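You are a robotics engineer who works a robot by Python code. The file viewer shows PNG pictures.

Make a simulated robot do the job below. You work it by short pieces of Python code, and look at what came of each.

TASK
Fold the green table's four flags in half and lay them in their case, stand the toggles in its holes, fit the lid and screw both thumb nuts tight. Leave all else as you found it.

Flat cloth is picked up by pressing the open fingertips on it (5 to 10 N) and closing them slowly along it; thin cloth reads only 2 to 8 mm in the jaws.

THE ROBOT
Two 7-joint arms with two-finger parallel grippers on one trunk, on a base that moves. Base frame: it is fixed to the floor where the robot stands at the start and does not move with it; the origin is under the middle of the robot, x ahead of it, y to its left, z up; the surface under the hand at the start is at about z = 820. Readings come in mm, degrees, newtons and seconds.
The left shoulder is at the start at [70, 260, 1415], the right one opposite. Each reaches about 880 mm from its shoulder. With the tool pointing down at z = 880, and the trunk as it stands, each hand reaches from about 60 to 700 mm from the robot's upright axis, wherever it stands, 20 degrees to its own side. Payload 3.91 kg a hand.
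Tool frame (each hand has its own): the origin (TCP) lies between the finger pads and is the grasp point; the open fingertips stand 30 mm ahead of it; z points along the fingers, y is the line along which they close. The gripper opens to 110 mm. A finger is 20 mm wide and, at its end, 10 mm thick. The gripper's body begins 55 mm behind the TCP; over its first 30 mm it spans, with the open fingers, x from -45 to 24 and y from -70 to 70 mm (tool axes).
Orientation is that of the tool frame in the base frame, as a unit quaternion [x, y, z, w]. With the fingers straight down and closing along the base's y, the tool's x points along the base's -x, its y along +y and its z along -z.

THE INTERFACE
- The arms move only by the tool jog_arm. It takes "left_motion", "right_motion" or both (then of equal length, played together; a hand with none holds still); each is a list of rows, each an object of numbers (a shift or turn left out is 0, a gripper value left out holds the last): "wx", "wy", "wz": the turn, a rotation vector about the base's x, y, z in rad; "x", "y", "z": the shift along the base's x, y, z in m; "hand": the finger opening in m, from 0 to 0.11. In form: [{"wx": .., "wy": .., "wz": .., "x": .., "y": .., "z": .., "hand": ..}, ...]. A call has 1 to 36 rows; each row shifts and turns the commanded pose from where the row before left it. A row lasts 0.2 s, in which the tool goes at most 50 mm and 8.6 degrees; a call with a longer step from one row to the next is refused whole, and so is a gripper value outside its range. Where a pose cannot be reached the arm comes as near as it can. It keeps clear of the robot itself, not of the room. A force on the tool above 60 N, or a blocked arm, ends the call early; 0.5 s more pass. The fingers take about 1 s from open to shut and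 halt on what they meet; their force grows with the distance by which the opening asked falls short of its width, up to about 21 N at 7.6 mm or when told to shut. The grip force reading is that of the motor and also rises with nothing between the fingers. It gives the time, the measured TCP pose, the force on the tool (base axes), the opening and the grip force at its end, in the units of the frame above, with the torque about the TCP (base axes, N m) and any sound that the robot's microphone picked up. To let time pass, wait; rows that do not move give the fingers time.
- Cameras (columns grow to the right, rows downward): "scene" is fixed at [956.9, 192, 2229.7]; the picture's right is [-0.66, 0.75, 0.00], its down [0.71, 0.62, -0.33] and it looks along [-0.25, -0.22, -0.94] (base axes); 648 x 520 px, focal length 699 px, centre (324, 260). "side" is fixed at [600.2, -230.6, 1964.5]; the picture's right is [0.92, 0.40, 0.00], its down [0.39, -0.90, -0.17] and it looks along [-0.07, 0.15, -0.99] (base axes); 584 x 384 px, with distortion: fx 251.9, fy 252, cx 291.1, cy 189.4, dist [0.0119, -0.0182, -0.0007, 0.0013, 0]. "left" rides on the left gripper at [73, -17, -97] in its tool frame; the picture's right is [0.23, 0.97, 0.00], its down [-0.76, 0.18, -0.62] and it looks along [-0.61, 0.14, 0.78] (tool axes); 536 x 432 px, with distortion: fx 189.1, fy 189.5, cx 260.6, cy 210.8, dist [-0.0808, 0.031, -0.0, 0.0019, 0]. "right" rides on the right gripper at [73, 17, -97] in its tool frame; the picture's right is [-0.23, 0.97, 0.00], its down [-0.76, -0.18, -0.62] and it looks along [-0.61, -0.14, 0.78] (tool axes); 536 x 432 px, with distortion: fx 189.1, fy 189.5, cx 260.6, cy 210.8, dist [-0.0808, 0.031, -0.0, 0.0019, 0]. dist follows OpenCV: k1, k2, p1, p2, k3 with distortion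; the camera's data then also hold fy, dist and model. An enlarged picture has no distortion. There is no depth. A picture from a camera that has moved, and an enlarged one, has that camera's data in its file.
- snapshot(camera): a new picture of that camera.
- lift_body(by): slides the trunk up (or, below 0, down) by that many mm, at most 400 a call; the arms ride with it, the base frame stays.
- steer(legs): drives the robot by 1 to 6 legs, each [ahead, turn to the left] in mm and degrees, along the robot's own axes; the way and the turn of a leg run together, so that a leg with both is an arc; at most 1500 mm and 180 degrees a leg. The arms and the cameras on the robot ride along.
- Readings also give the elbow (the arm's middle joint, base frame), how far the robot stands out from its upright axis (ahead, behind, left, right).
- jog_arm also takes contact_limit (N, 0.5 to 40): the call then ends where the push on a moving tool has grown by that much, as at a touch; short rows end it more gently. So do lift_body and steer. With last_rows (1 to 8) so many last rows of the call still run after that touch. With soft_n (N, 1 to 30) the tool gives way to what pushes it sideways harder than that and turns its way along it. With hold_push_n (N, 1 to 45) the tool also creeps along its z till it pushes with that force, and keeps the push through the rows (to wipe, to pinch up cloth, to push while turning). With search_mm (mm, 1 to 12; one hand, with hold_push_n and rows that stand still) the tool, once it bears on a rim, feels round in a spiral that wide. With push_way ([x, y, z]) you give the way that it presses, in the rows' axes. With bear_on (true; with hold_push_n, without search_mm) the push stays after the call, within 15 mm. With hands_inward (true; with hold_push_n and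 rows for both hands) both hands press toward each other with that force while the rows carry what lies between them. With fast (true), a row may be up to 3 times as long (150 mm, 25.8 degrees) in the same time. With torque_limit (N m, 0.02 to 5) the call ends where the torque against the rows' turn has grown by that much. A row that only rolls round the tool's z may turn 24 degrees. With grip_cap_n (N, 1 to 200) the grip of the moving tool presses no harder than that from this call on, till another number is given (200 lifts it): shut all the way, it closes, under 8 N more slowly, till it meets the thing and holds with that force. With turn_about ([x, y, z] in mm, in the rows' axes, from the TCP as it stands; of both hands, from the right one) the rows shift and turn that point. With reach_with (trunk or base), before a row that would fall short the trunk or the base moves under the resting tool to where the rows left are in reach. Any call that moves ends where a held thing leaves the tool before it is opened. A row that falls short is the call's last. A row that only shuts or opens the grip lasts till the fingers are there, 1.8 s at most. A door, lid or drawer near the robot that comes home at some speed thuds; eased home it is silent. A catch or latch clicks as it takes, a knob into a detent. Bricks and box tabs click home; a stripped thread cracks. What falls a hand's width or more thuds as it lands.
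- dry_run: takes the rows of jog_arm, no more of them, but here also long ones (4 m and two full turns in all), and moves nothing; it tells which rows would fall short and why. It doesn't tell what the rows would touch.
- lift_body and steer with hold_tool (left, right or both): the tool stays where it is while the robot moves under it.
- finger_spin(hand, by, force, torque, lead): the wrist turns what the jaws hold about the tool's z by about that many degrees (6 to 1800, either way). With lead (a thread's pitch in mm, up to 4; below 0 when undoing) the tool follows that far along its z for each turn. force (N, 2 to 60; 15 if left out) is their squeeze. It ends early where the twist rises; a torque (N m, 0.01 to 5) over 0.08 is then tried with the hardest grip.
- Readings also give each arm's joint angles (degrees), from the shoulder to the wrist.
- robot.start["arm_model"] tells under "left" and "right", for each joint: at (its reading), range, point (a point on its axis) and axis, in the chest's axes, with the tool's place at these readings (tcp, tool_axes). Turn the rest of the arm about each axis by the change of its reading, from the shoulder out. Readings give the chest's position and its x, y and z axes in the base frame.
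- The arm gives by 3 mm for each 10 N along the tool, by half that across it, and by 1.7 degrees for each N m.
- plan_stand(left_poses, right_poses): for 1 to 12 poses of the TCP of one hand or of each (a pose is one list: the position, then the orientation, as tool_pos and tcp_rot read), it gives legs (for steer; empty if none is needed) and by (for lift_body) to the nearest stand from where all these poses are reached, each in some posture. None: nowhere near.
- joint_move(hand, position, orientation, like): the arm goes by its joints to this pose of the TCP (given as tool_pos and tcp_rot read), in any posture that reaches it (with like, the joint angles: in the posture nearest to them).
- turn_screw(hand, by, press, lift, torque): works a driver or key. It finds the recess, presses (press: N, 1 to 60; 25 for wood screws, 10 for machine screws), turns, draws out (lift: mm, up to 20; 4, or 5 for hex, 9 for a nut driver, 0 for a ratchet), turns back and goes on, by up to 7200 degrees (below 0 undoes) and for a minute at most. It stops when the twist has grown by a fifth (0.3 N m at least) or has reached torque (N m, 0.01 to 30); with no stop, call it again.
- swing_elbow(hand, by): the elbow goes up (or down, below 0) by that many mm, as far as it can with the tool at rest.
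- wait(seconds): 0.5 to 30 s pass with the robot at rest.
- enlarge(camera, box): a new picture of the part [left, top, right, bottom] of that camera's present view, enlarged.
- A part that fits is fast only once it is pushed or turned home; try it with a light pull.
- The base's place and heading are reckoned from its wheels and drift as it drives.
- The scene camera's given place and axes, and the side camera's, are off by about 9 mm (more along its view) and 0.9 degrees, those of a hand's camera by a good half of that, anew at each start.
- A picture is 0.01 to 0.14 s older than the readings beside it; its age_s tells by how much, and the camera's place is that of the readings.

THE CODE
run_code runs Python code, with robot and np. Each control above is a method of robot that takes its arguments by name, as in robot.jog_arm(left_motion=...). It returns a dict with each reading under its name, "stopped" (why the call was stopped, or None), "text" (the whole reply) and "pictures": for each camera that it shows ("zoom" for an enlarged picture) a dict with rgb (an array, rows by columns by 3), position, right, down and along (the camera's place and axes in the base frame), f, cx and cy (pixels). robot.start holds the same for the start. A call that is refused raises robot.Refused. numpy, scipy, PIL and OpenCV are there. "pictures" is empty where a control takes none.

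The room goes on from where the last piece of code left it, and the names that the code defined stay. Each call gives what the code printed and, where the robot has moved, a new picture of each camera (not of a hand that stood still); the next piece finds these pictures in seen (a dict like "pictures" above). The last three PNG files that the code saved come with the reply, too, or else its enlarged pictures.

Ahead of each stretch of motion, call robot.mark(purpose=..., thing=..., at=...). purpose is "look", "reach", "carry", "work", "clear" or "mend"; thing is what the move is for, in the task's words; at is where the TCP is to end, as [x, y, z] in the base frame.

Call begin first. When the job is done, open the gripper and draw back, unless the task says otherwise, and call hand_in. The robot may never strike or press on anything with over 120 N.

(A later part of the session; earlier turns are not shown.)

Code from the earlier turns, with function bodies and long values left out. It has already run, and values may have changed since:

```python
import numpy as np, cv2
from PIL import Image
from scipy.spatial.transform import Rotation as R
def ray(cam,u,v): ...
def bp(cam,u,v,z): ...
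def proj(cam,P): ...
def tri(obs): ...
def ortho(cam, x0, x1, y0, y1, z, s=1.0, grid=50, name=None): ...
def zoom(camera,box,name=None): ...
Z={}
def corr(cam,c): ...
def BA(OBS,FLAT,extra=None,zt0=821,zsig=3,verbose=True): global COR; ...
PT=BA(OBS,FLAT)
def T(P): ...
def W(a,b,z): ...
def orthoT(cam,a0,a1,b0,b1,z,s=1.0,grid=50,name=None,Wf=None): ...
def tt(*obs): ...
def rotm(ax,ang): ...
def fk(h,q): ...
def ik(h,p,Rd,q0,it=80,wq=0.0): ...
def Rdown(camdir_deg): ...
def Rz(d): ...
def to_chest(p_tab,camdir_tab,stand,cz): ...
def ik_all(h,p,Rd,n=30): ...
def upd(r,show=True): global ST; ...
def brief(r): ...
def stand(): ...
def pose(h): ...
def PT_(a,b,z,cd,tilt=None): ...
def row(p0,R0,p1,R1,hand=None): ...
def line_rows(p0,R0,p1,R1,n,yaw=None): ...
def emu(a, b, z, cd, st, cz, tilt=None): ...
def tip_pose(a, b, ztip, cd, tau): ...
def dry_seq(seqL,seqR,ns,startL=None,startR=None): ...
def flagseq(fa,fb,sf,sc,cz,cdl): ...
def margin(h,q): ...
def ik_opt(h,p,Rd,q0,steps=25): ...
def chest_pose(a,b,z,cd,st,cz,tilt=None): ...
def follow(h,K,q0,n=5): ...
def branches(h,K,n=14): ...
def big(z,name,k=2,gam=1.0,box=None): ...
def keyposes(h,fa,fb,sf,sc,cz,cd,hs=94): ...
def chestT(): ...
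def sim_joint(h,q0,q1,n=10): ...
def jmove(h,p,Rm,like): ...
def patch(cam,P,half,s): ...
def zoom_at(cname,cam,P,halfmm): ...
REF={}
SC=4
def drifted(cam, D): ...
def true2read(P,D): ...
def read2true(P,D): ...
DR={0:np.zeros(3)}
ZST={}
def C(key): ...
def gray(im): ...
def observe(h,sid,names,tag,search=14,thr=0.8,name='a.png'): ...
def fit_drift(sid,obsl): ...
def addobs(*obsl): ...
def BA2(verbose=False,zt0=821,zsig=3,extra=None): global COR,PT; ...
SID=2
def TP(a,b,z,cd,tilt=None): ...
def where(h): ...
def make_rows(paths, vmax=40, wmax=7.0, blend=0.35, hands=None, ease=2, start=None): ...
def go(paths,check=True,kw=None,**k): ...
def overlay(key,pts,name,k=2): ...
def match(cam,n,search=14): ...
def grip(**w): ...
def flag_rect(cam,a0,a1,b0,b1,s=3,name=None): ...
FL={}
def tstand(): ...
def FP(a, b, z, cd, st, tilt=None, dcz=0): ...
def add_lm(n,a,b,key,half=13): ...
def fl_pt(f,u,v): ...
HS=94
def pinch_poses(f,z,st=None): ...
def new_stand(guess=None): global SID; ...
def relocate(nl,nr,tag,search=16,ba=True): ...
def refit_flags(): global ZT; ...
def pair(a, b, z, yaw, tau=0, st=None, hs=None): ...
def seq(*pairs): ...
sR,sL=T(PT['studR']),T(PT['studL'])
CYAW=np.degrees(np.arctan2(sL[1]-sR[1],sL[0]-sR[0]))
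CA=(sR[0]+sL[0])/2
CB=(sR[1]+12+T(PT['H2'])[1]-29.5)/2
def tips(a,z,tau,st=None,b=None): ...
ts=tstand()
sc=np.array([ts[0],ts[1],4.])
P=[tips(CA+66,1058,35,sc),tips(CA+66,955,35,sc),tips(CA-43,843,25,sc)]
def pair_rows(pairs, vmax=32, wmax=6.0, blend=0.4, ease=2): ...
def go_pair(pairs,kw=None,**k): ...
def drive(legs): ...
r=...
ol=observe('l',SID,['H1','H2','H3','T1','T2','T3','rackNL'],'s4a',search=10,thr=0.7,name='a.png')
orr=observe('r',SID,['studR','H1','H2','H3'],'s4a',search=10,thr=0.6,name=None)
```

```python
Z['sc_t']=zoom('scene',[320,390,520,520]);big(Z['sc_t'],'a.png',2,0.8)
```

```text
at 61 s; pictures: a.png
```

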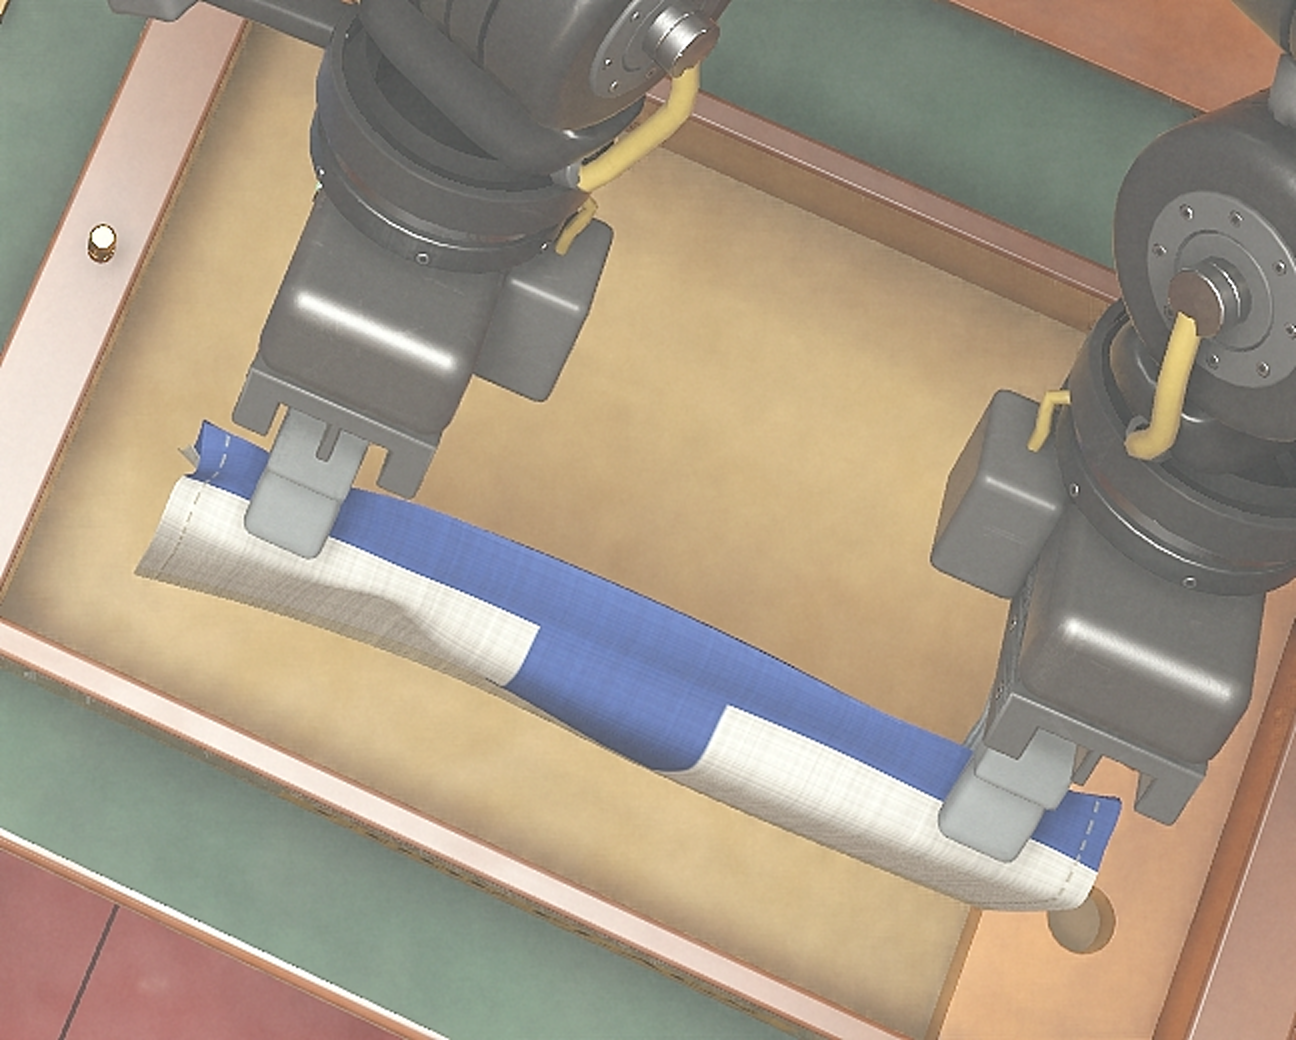

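```python
def px(key,u,v,k=2): return (key,(u+.5)/k-.5,(v+.5)/k-.5)
orr['studR']=px('r_t',874,58)
fit_drift(SID,[ol,orr]); addobs(ol,orr); BA2(zt0=820.5,zsig=1,verbose=['studL','studR','H2'])
sR,sL=T(PT['studR']),T(PT['studL'])
CYAW=np.degrees(np.arctan2(sL[1]-sR[1],sL[0]-sR[0])); CA=(sR[0]+sL[0])/2; CB=(sR[1]+12+T(PT['H2'])[1]-29.5)/2; print(CYAW,CA,CB)
print(where('left'),where('right'))
def bpk(ob,z): return T(bp(C(ob[0]),ob[1],ob[2],z))
print('far R corner',tt(px('r_t',388,443),px('sc_t',136,573)))
for z in(920,930,940):
    print(z,'R near',bpk(px('r_t',540,410),z),'R far',bpk(px('r_t',388,443),z),'L near',bpk(px('l_t',371,207),z),'L far',bpk(px('l_t',468,207),z))
print('case inner far right top',bpk(px('r_t',381,268),882),'floor corner',bpk(px('r_t',446,257),828),'block far',bpk(px('l_t',473,96),846.7), bpk(px('l_t',448,200),828))
```

```text
drift [1.7, -10.34, -1.11] rms 0.77
[[-2.47, 0.73, -11.06, -0.07, 0.39, 0.27], [-2.46, 6.99, -11.04, -0.15, -0.03, 0.65], [1.66, 1.91, -9.06, -0.36, -0.07, 0.4], [-3.15, -3.23, 5.41, 0.02, -0.01, 0.39]] zt 820.3 {0: [0.0, 0.0, 0.0], 2: [2.47, -7.28, -1.01], 3: [1.48, 7.71, 0.9], 4: [2.57, -9.88, -1.03]} rms 0.47
worst [('batL_FL', 'l_case', np.float64(1.5)), ('lidFL', 'sd_mid', np.float64(1.3)), ('T1', 'l_tog', np.float64(1.1)), ('rackNR', 'r_tog', np.float64(1.1)), ('batL_NL', 'l_s2a_batL_NL', np.float64(1.0)), ('batL_NL', 'sd_nut', np.float64(1.0))]
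studL [787.5 228.3 908.8]
studR [ 785.4 -150.6  907.4]
H2 [787.4 185.2 848.7]
89.6819683027141 786.4351957404331 8.506405679574627
(array([ 832.5,  112.1, 1082.1]), 90.5, [0.577, 0.006, -0.817]) (array([ 835.2,  -73.5, 1082.2]), -89.4, [0.572, 0.007, -0.82])
far R corner (array([ 870.7, -104.5,  933.9]), array([0.1, 0.1]))
920 R near [ 837.3 -104.7  920. ] R far [ 877.1 -101.9  920. ] L near [838.8 138.5 920. ] L far [863.2 141.3 920. ]
930 R near [ 834.5 -106.5  930. ] R far [ 872.5 -103.8  930. ] L near [835.4 140.6 930. ] L far [858.7 143.2 930. ]
940 R near [ 831.6 -108.4  940. ] R far [ 867.9 -105.8  940. ] L near [832.  142.6 940. ] L far [854.3 145.2 940. ]
case inner far right top [ 893.1 -138.5  882. ] floor corner [ 894.9 -135.2  828. ] block far [895.3 157.7 846.7] [896.5 124.7 828. ]
at 61 s; pictures: none, as the robot has not moved
```

```python
robot.mark(purpose='carry',thing='white flag with blue cross',at=tips(727,850,22)['right'][0].tolist())
P=[tips(870,958,36),tips(836,943,35),tips(790,905,30),tips(727,850,22)]
print(robot.dry_run(**pair_rows(P,vmax=18,blend=0.3))['text'])
r=go_pair(P[:3],vmax=18,blend=0.3)
Z['sc_t']=zoom('scene',[300,350,530,520]);big(Z['sc_t'],'a.png',1.6,0.8)
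```

```text
every row is in reach
t 63.8 stopped: None
  left T [771.  116.6 930.8] camdir 90.8 zT [0.5, 0.006, -0.866] F [ 0.  -0.2  0.1] w 2.1 g 2.2 q [  84.6    0.9 -109.8   45.3  -49.5  -10.3   41.8]
  right T [774.1 -69.8 931.2] camdir -89.2 zT [0.496, 0.009, -0.868] F [ 0.3 -0.2  0.4] w 2.0 g 21.0 q [  88.8    1.1 -119.7   53.1  -50.7  -10.    62.1]
  stand [ 32.3 -42.4   6. ] chest z 1278.1
  true left (array([775.2, 101.1, 930.8]), 89.8, [0.5, -0.003, -0.866]) err [-0.2 -0.5 -0.2]
  true right (array([775. , -85.3, 931.2]), -90.2, [0.496, -0.0, -0.868]) err [ 0.7 -0.6  0.2]
at 64 s; pictures: scene, right, left, side, a.png
```

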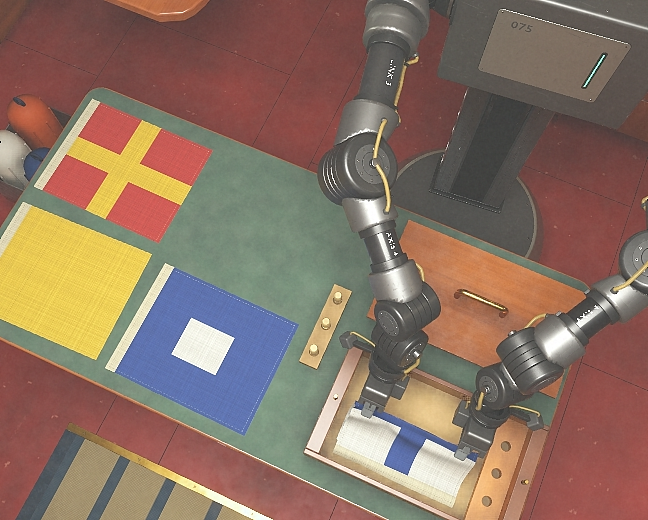

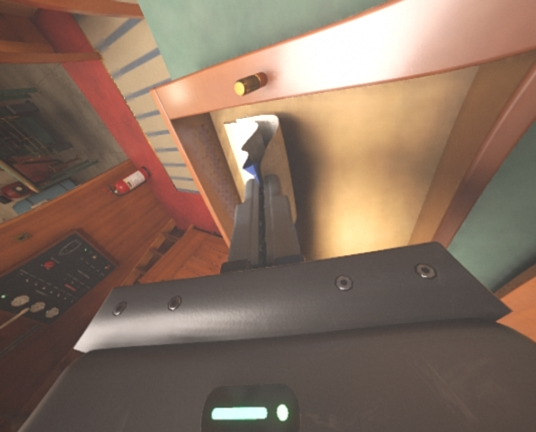

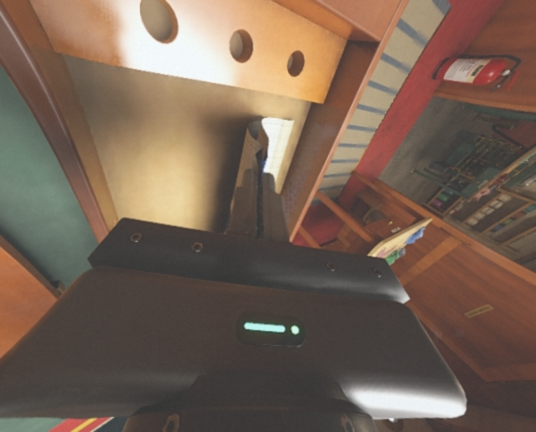

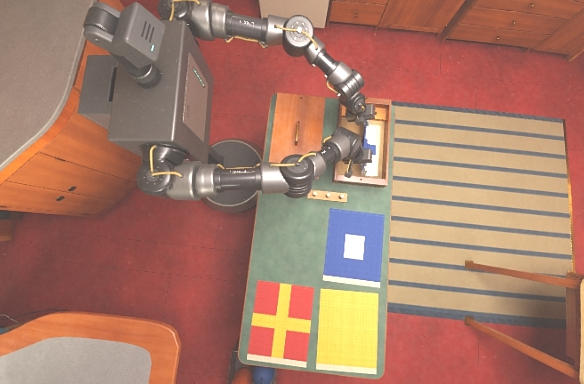

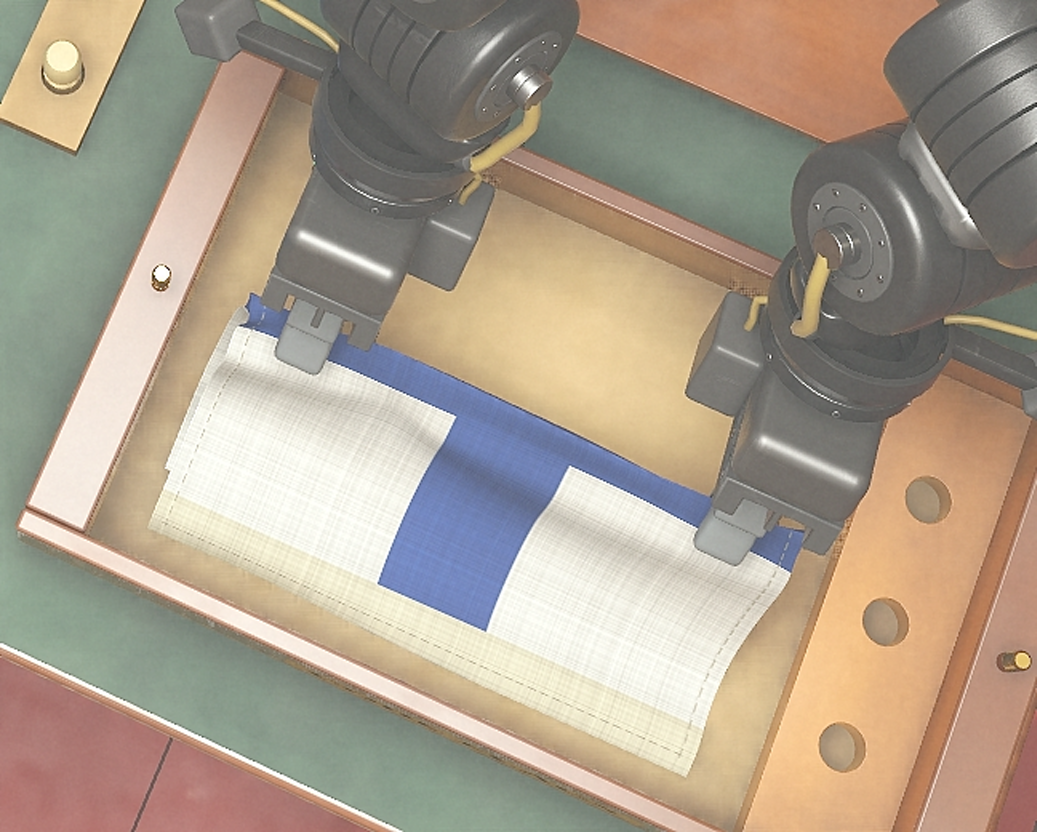

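```python
for u,v in((149,527),(688,775),(165,467)): print(bpk(px('sc_t',u,v,1.6),829))
r=go_pair([tips(752,870,26),tips(724,848,21)],vmax=16,blend=0.4)
Z['sc_t']=zoom('scene',[300,350,530,520]);big(Z['sc_t'],'a.png',1.6,0.8)
```

```text
[ 876.1 -115.7  829. ]
[877.2 132.9 829. ]
[ 850.1 -119.4  829. ]
t 66.2 stopped: None
  left T [709.6 115.6 876.3] camdir 90.8 zT [0.355, 0.012, -0.935] F [ 0.  -0.5  0.1] w 2.0 g 20.9 q [  80.8    3.3 -108.3   52.5  -55.2  -11.4   45.2]
  right T [711.7 -70.7 875.5] camdir -89.3 zT [0.363, 0.001, -0.932] F [ 0.2 -0.2  0.2] w 2.0 g 20.9 q [  84.6    2.8 -117.5   59.9  -54.4  -10.9   65.6]
  stand [ 32.3 -42.4   6. ] chest z 1278.1
  true left (array([713.8, 101.2, 876.3]), 89.8, [0.355, 0.006, -0.935]) err [ 0.1 -0.3  0.3]
  true right (array([712.6, -85.1, 875.5]), -90.4, [0.362, -0.005, -0.932]) err [ 0.  -0.6 -0.5]
at 66 s; pictures: scene, right, left, side, a.png
```

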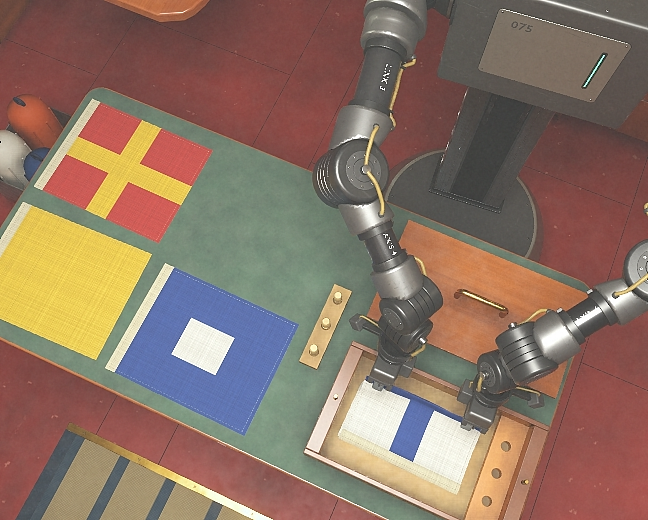

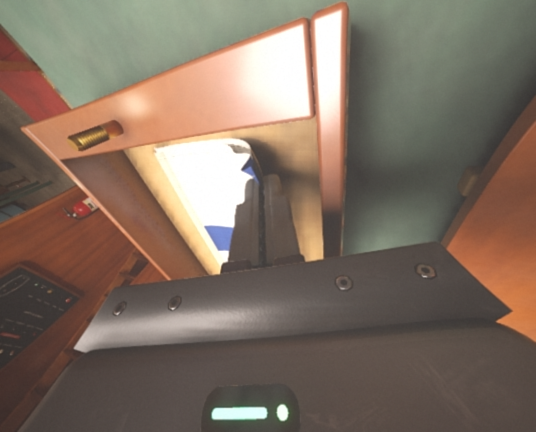

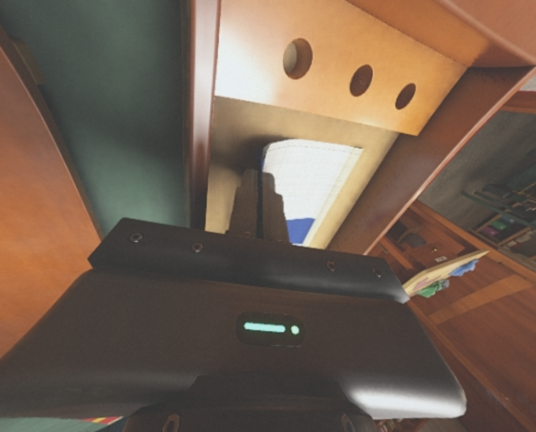

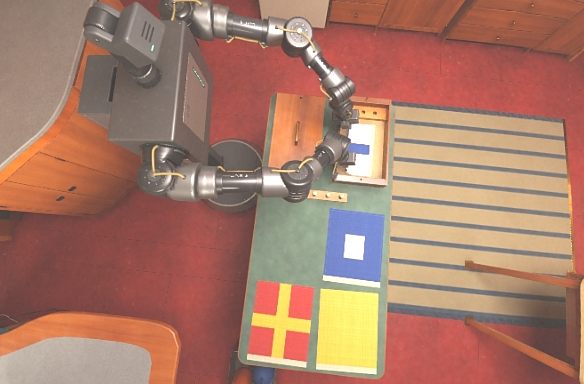

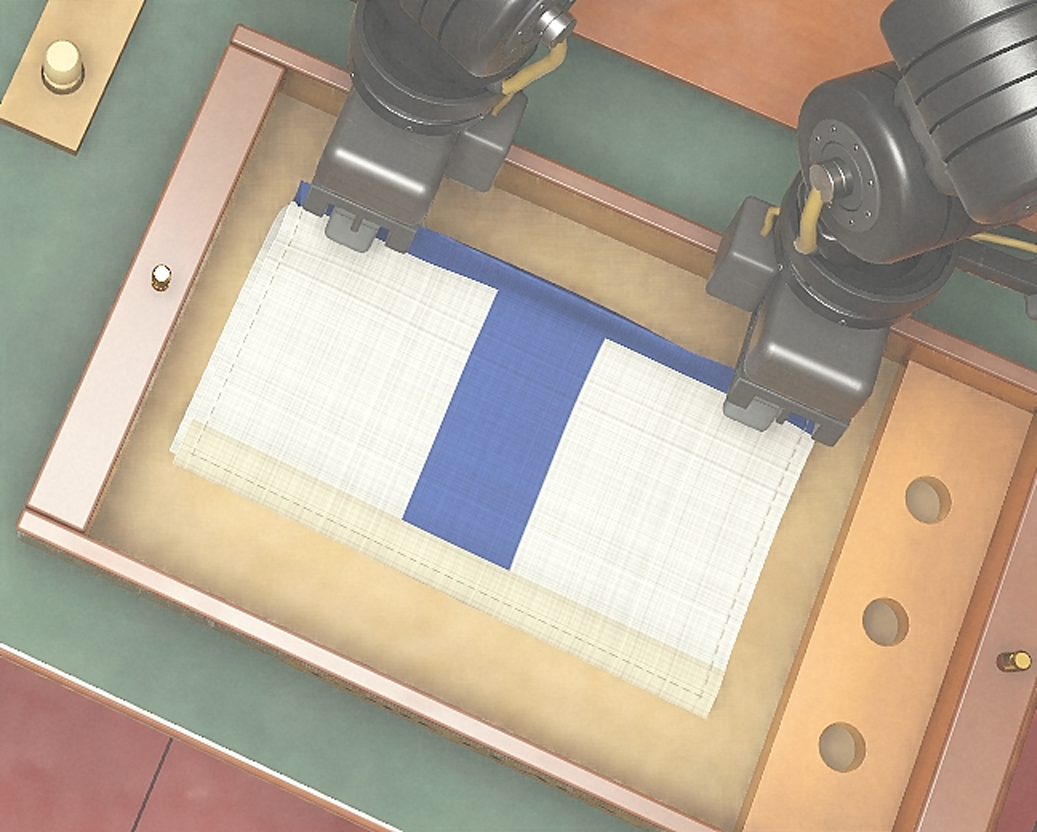

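```python
ts=tstand(); sf=np.array([ts[0]-2,-395,-50.])
robot.mark(purpose='clear',thing='white flag with blue cross',at=tips(712,915,18)['right'][0].tolist())
r=grip(left=15,right=15)
def pinch_pair(f,z,st=None): return pair(*FL[f]['c'],z,FL[f]['yaw'],0,st,HS)
rows=pair_rows([tips(716,880,20),tips(708,935,15),pinch_pair('red',990,sf)],vmax=28,wmax=6,blend=0.4)
for h in rows: rows[h][4]['hand']=0.06
print(len(rows['left_motion']),robot.dry_run(**rows)['text'], np.cumsum([x['z'] for x in rows['left_motion']])*1000)
r=upd(robot.jog_arm(**rows))
Z['sc_t']=zoom('scene',[300,350,530,520]);big(Z['sc_t'],'a.png',1.6,0.8)
```

```text
t 67.0 stopped: None
  left T [710.1 115.3 875.7] camdir 90.7 zT [0.357, 0.009, -0.934] F [ 0.  -0.5  0.3] w 14.8 g 0.1 q [  80.8    3.1 -108.3   52.2  -55.1  -11.3   45. ]
  right T [711.6 -69.5 875.2] camdir -89.3 zT [0.363, 0.001, -0.932] F [ 0.2 -0.4  0.1] w 14.8 g 0.0 q [  84.5    2.7 -117.5   59.7  -54.5  -10.9   65.6]
  stand [ 32.3 -42.4   6. ] chest z 1278.1
12 every row is in reach [  8.4  25.3  50.8  76.   90.2  97.2 101.6 105.3 108.6 111.6 113.5 114.3]
t 69.8 stopped: None
  left T [677.1 198.6 990.5] camdir 54.5 zT [-0.002, -0.001, -1.0] F [ 0.1 -0.4  0.4] w 59.9 g 0.0 q [  96.3    5.2 -119.3   47.9  -72.2   23.8    3.3]
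  right T [568.2  44.6 990. ] camdir -125.1 zT [-0.004, -0.001, -1.0] F [ 0.2  0.  -0.3] w 60.3 g 0.1 q [  98.3   -9.1 -111.6   70.2  -71.    15.4  121.5]
  stand [ 32.3 -42.4   6. ] chest z 1278.5
at 70 s; pictures: scene, right, left, side, a.png
```

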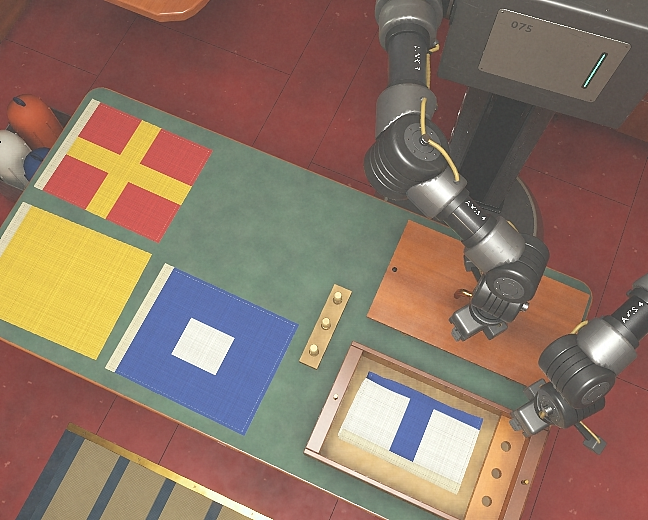

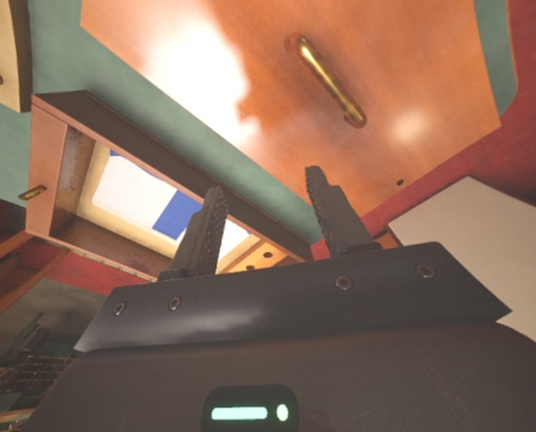

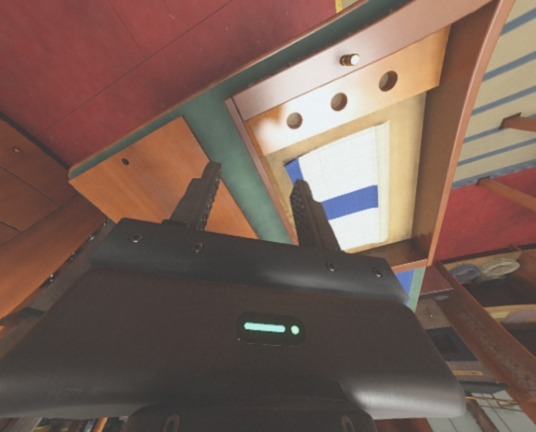

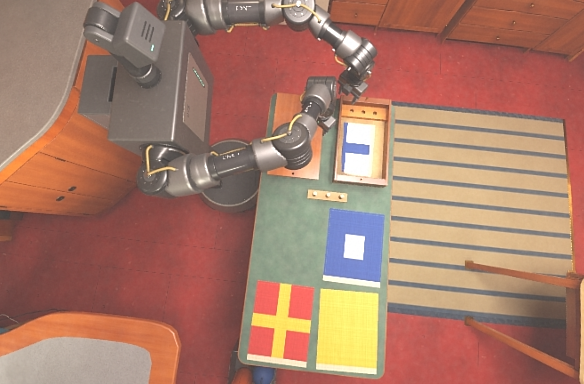

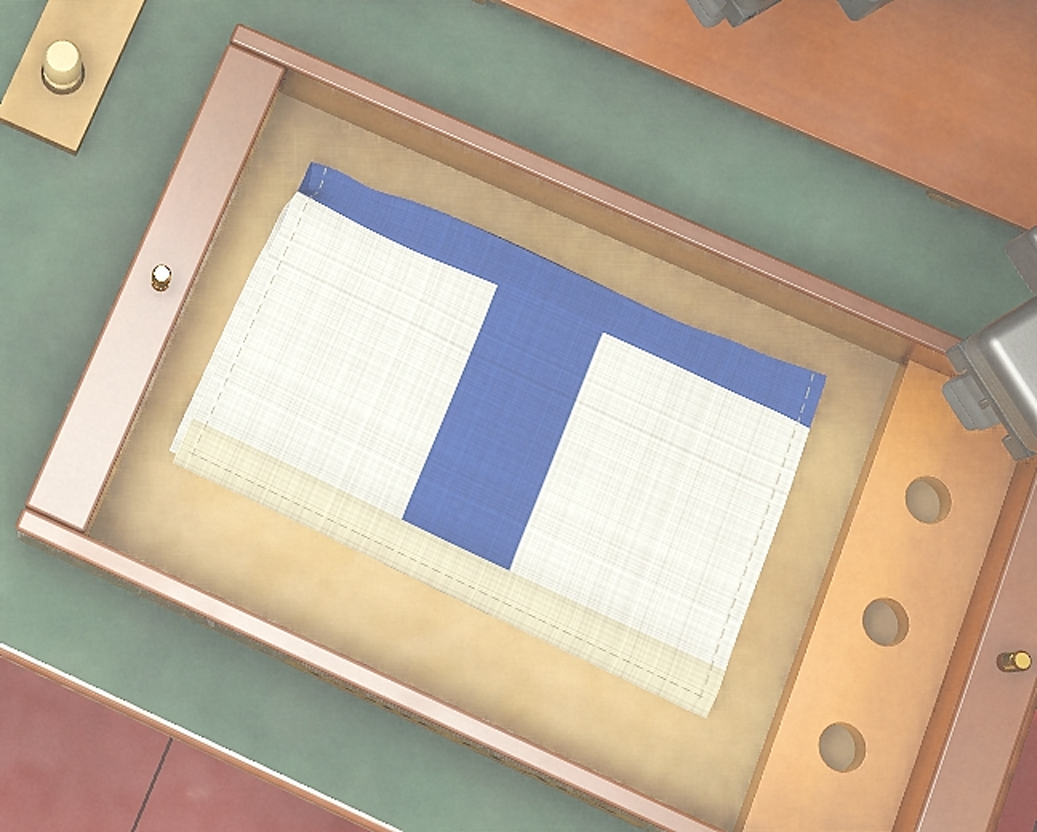

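```python
ol=observe('l',SID,['H1','H2','H3','studL'],'s4b',search=6,thr=0.75,name=None)
orr=observe('r',SID,['H1','H2','H3'],'s4b',search=6,thr=0.75,name=None)
addobs(ol,orr); BA2(zt0=820.5,zsig=1,verbose=['studL','studR','H2'])
Z['l_t']=zoom('left',[270,110,400,260]);ZST['l_t']=SID;big(Z['l_t'],'a.png',2,1.2)
Z['sc_desk']=zoom('scene',[70,0,250,110]);big(Z['sc_desk'],'b.png',1.3)
Z['sd_desk']=zoom('side',[60,290,260,384]);big(Z['sd_desk'],'c.png',1.5)
```

```text
H1 0.72 [-1.8  1. ] | H2 0.80 [-1.8  1.2] | H3 0.89 [-1.8  1.5] | studL 0.24 [-1.8  1.2] | 
H1 0.92 [-1.8 -0.2] | H2 0.69 [-2.2  0. ] | H3 0.28 [ 2.  -1.5] | 
[[-2.95, 0.04, -13.09, -0.08, 0.41, 0.3], [-2.15, 6.69, -12.72, -0.15, -0.05, 0.68], [2.62, 3.62, -9.97, -0.18, -0.19, 0.37], [-3.3, -2.42, 4.37, 0.02, -0.01, 0.39]] zt 821.5 {0: [0.0, 0.0, 0.0], 2: [2.43, -7.21, -1.03], 3: [1.35, 7.75, 0.89], 4: [3.14, -9.51, -1.09]} rms 0.49
worst [('batL_FL', 'l_case', np.float64(1.5)), ('lidFL', 'sd_mid', np.float64(1.3)), ('batL_NL', 'sd_nut', np.float64(1.1)), ('H2', 'l_s4a_H2', np.float64(1.1)), ('blueNL', 'r_tog', np.float64(1.1)), ('T1', 'l_tog', np.float64(1.1))]
studL [787.8 228.6 909.5]
studR [ 785.4 -150.8  908.6]
H2 [787.6 185.5 849.2]
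at 70 s; pictures: a.png, b.png, c.png
```

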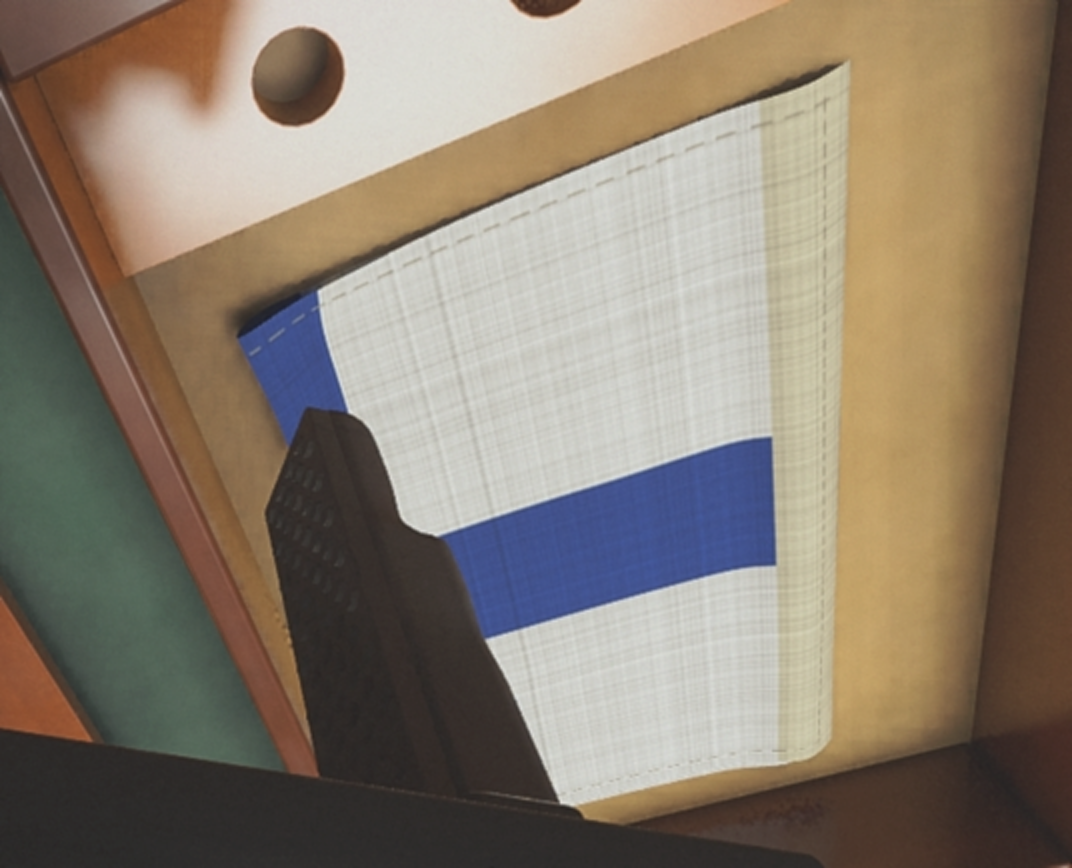

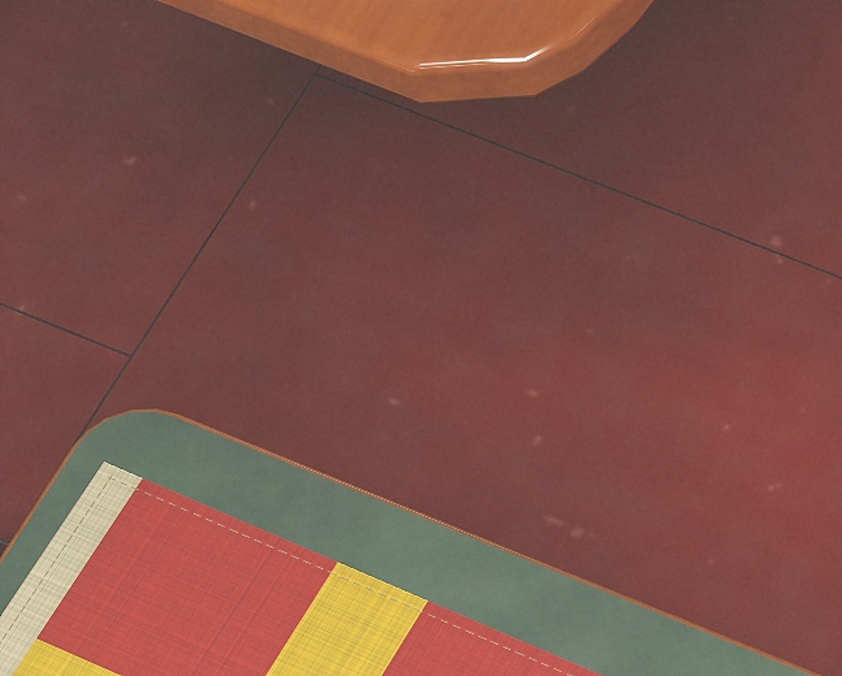

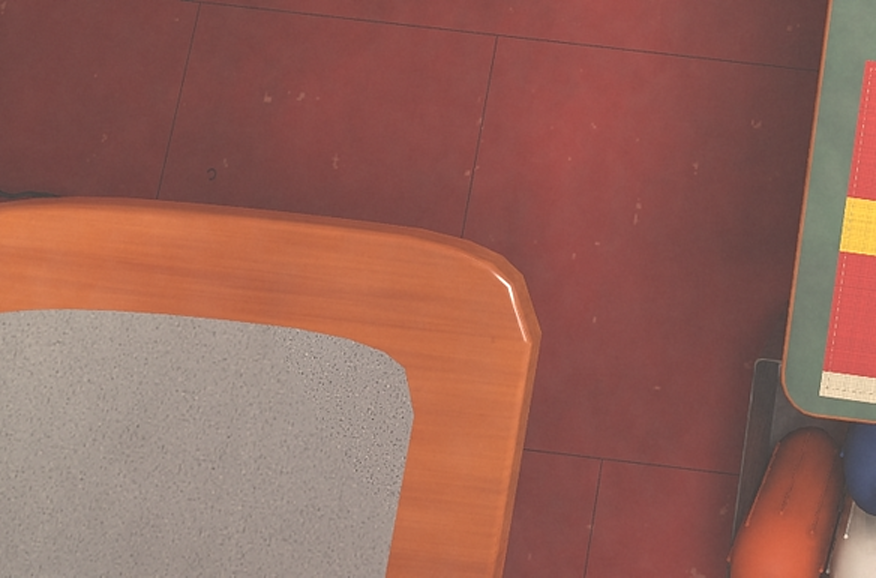

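```python
print(tt(px('sc_desk',420,67,1.3),px('sd_desk',528,342,1.5)),tt(px('sc_desk',526,60,1.3),px('sd_desk',510,287,1.5)))
refit_flags()
def legs_to(sf,rev=False):
    ts=tstand(); d=np.hypot(sf[0]-ts[0],sf[1]-ts[1]); ch=np.degrees(np.arctan2(sf[1]-ts[1],sf[0]-ts[0]))
    if rev: ch-=180; d=-d
    return [[0,(ch-ts[2])/1.012],[d,0],[0,(sf[2]-ch)/1.012]]
sf=np.array([30,-395,-50.]); lg=legs_to(sf); print(tstand(),lg)
robot.mark(purpose='reach',thing='red flag with yellow cross',at=pinch_pair('red',851)['right'][0].tolist())
r=drive(lg)
```

```text
(array([  42.1, -968.1,  737. ]), array([1., 1.])) (array([  12.2, -917.8,  734.3]), array([0.8, 0.8]))
821.5074768950938 {'cross': ([499.29998779296875, -443.8999938964844], 0.6), 'red': ([497.29998779296875, -793.2999877929688], -1.31), 'blue': ([788.7999877929688, -445.70001220703125], -1.33), 'yel': ([781.2000122070312, -793.7999877929688], 1.15)}
[ 34.5 -43.9   4.9] [[0, np.float64(-94.51538281265127)], [np.float64(351.13109024867026), 0], [0, np.float64(40.258975480199744)]]
t 77.6 stopped: stopped in leg 1: the robot was blocked (the scanner: something stands in the base's way); the commanded pose is now the measured one
  left T [ 420.  -613.6  990.2] camdir -21.7 zT [-0.001, 0.003, -1.0] F [-0.3 -0.   0.4] w 59.9 g 0.0 q [  96.2    5.2 -119.2   48.   -72.2   23.6    3.5]
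  right T [ 244.8 -544.5  990.5] camdir 158.1 zT [-0.004, 0.001, -1.0] F [ 0.1 -0.  -0.3] w 60.3 g 0.1 q [  98.2   -9.2 -111.5   70.1  -71.2   15.4  121.8]
  stand [ 30.  -45.6 -70.3] chest z 1278.5
planned [  37.  -395.   -49.3] reckoned [ 32.3 -47.2 -68.9]
at 78 s; pictures: scene, right, left, side
```

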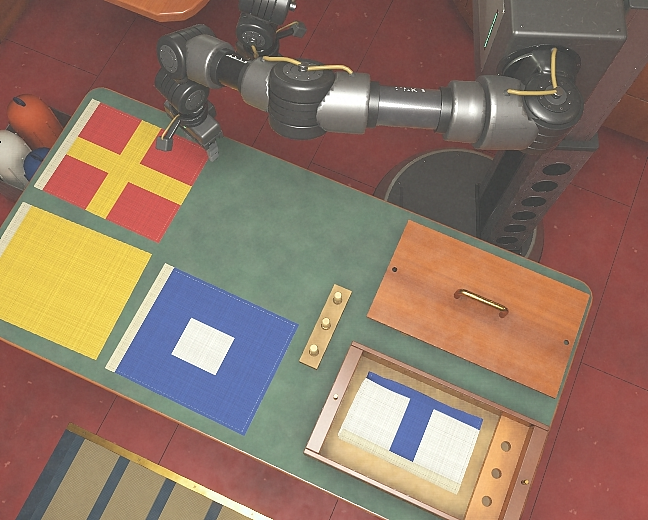

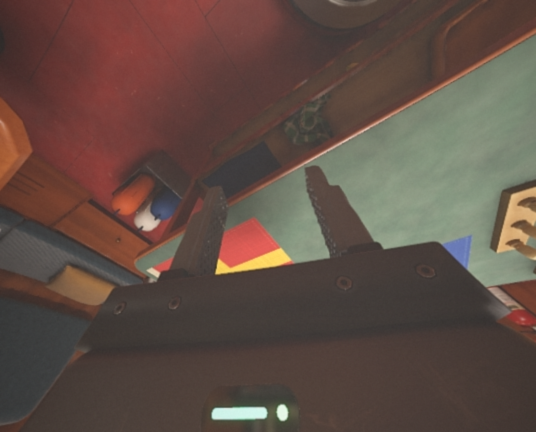

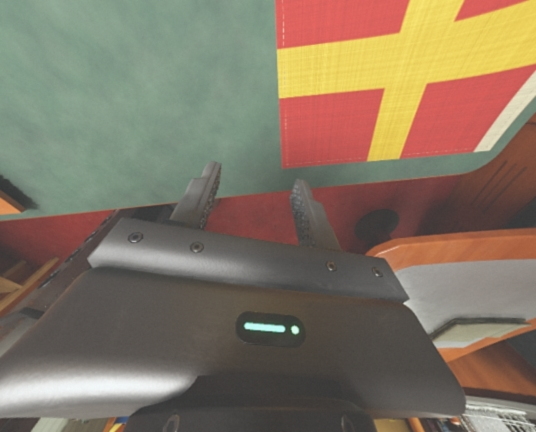

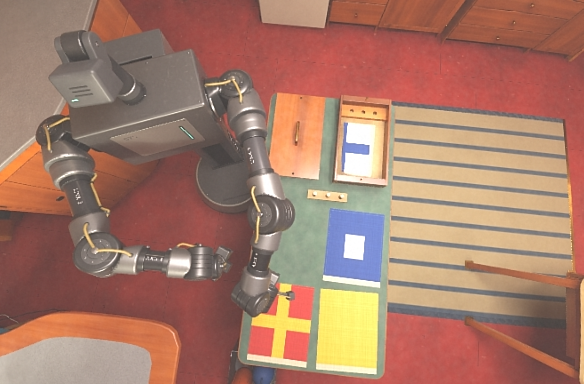

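```python
print(r['text'])
Z['r_t']=zoom('right',[230,0,470,140]);ZST['r_t']=SID;big(Z['r_t'],'a.png',2,0.55)
Z['sd_t']=zoom('side',[170,120,290,230]);big(Z['sd_t'],'b.png',2,0.7)
Z['sc_t']=zoom('scene',[370,120,600,300]);big(Z['sc_t'],'c.png',1.6,0.7)
```

```text
t: 77.6
left_tool_pos: [581.9, -463.0, 990.2]
left_tcp_rot: [0.999, -0.04, -0.001, -0.001]
left_ft_force: [-0.3, -0.1, 0.4]
left_moment: [0.02, -0.04, -0.01]
left_width: 59.9
left_grasp_force: 0.0
left_joint angles: [96.2, 5.2, -119.2, 48.0, -72.2, 23.6, 3.5]
left_elbow: [526.0, -232.0, 1305.0]
right_tool_pos: [394.1, -448.4, 990.5]
right_tcp_rot: [0.042, 0.999, 0.0, -0.002]
right_ft_force: [0.1, 0.0, -0.3]
right_moment: [0.01, 0.01, -0.01]
right_width: 60.3
right_grasp_force: 0.1
right_joint angles: [98.2, -9.2, -111.5, 70.1, -71.2, 15.4, 121.8]
right_elbow: [168.0, -486.0, 1320.0]
trunk travel left (down, up): [-789.0, 151.0]
robot x, y, heading: [42.1, -34.8, -53.2]
stands out: [720.0, 280.0, 350.0, 320.0]
chest position: [43.8, -33.1, 1278.5]
chest axes: [[0.5984, -0.8012, -0.0002], [0.8012, 0.5984, -0.0001], [0.0002, -0.0001, 1.0]]
stops so far: 1
stopped in leg 1: the robot was blocked (the scanner: something stands in the base's way); the commanded pose is now the measured one
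at 78 s; pictures: a.png, b.png, c.png
```

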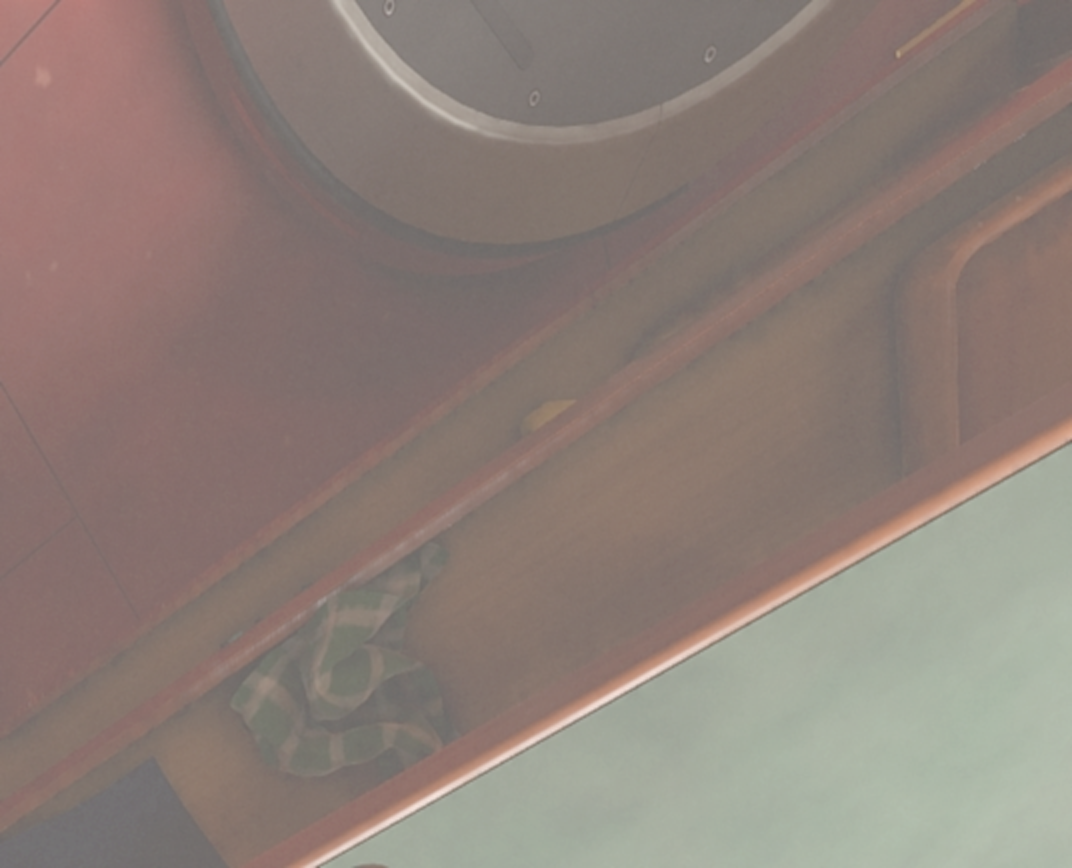

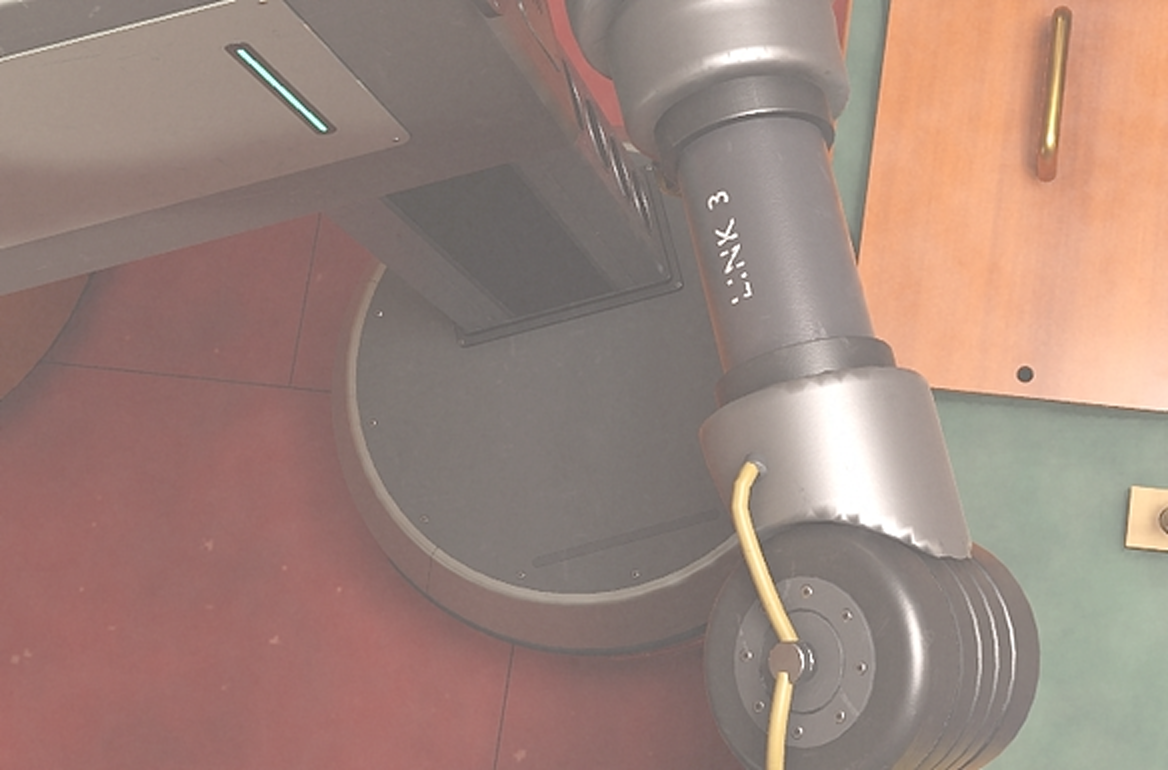

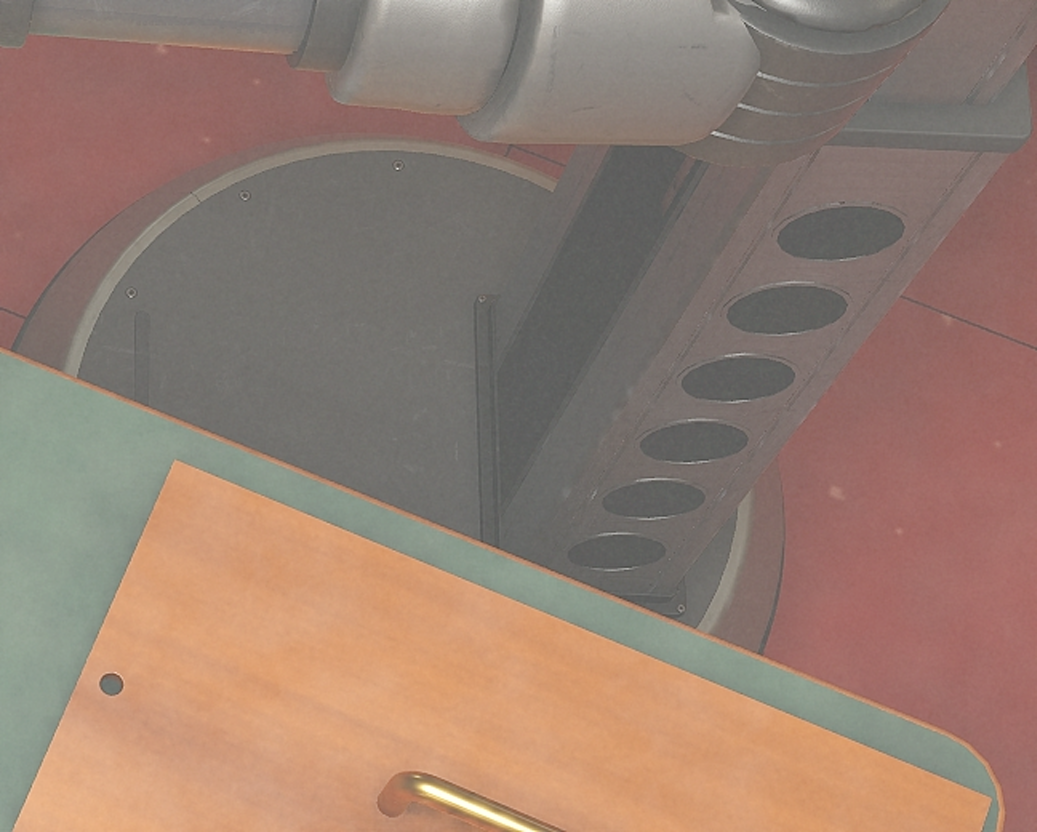

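```python
Z['r_t2']=zoom('right',[380,0,500,70]);ZST['r_t2']=SID
def stretch(z,name,k=2,lo=1,hi=99):
    im=z['rgb'].astype(float); a,b=np.percentile(im,lo),np.percentile(im,hi)
    im=np.clip((im-a)/(b-a),0,1)**0.8*255
    out=im.astype(np.uint8)
    if name: Image.fromarray(cv2.resize(out,None,fx=k,fy=k,interpolation=cv2.INTER_CUBIC)).save(name)
    return out
stretch(Z['r_t2'],'a.png',2,1,90)
c=dict(C('r_t')); c['rgb']=stretch(Z['r_t'],None,1,1,85); print(T(c['position']))
orthoT(c,-50,500,-600,250,60,1.3,50,'b.png')
Z['l_t']=zoom('left',[0,150,230,330]);ZST['l_t']=SID;stretch(Z['l_t'],'c.png',1.6)
```

```text
[ 196.2 -501.1 1083. ]
at 78 s; pictures: a.png, b.png, c.png
```

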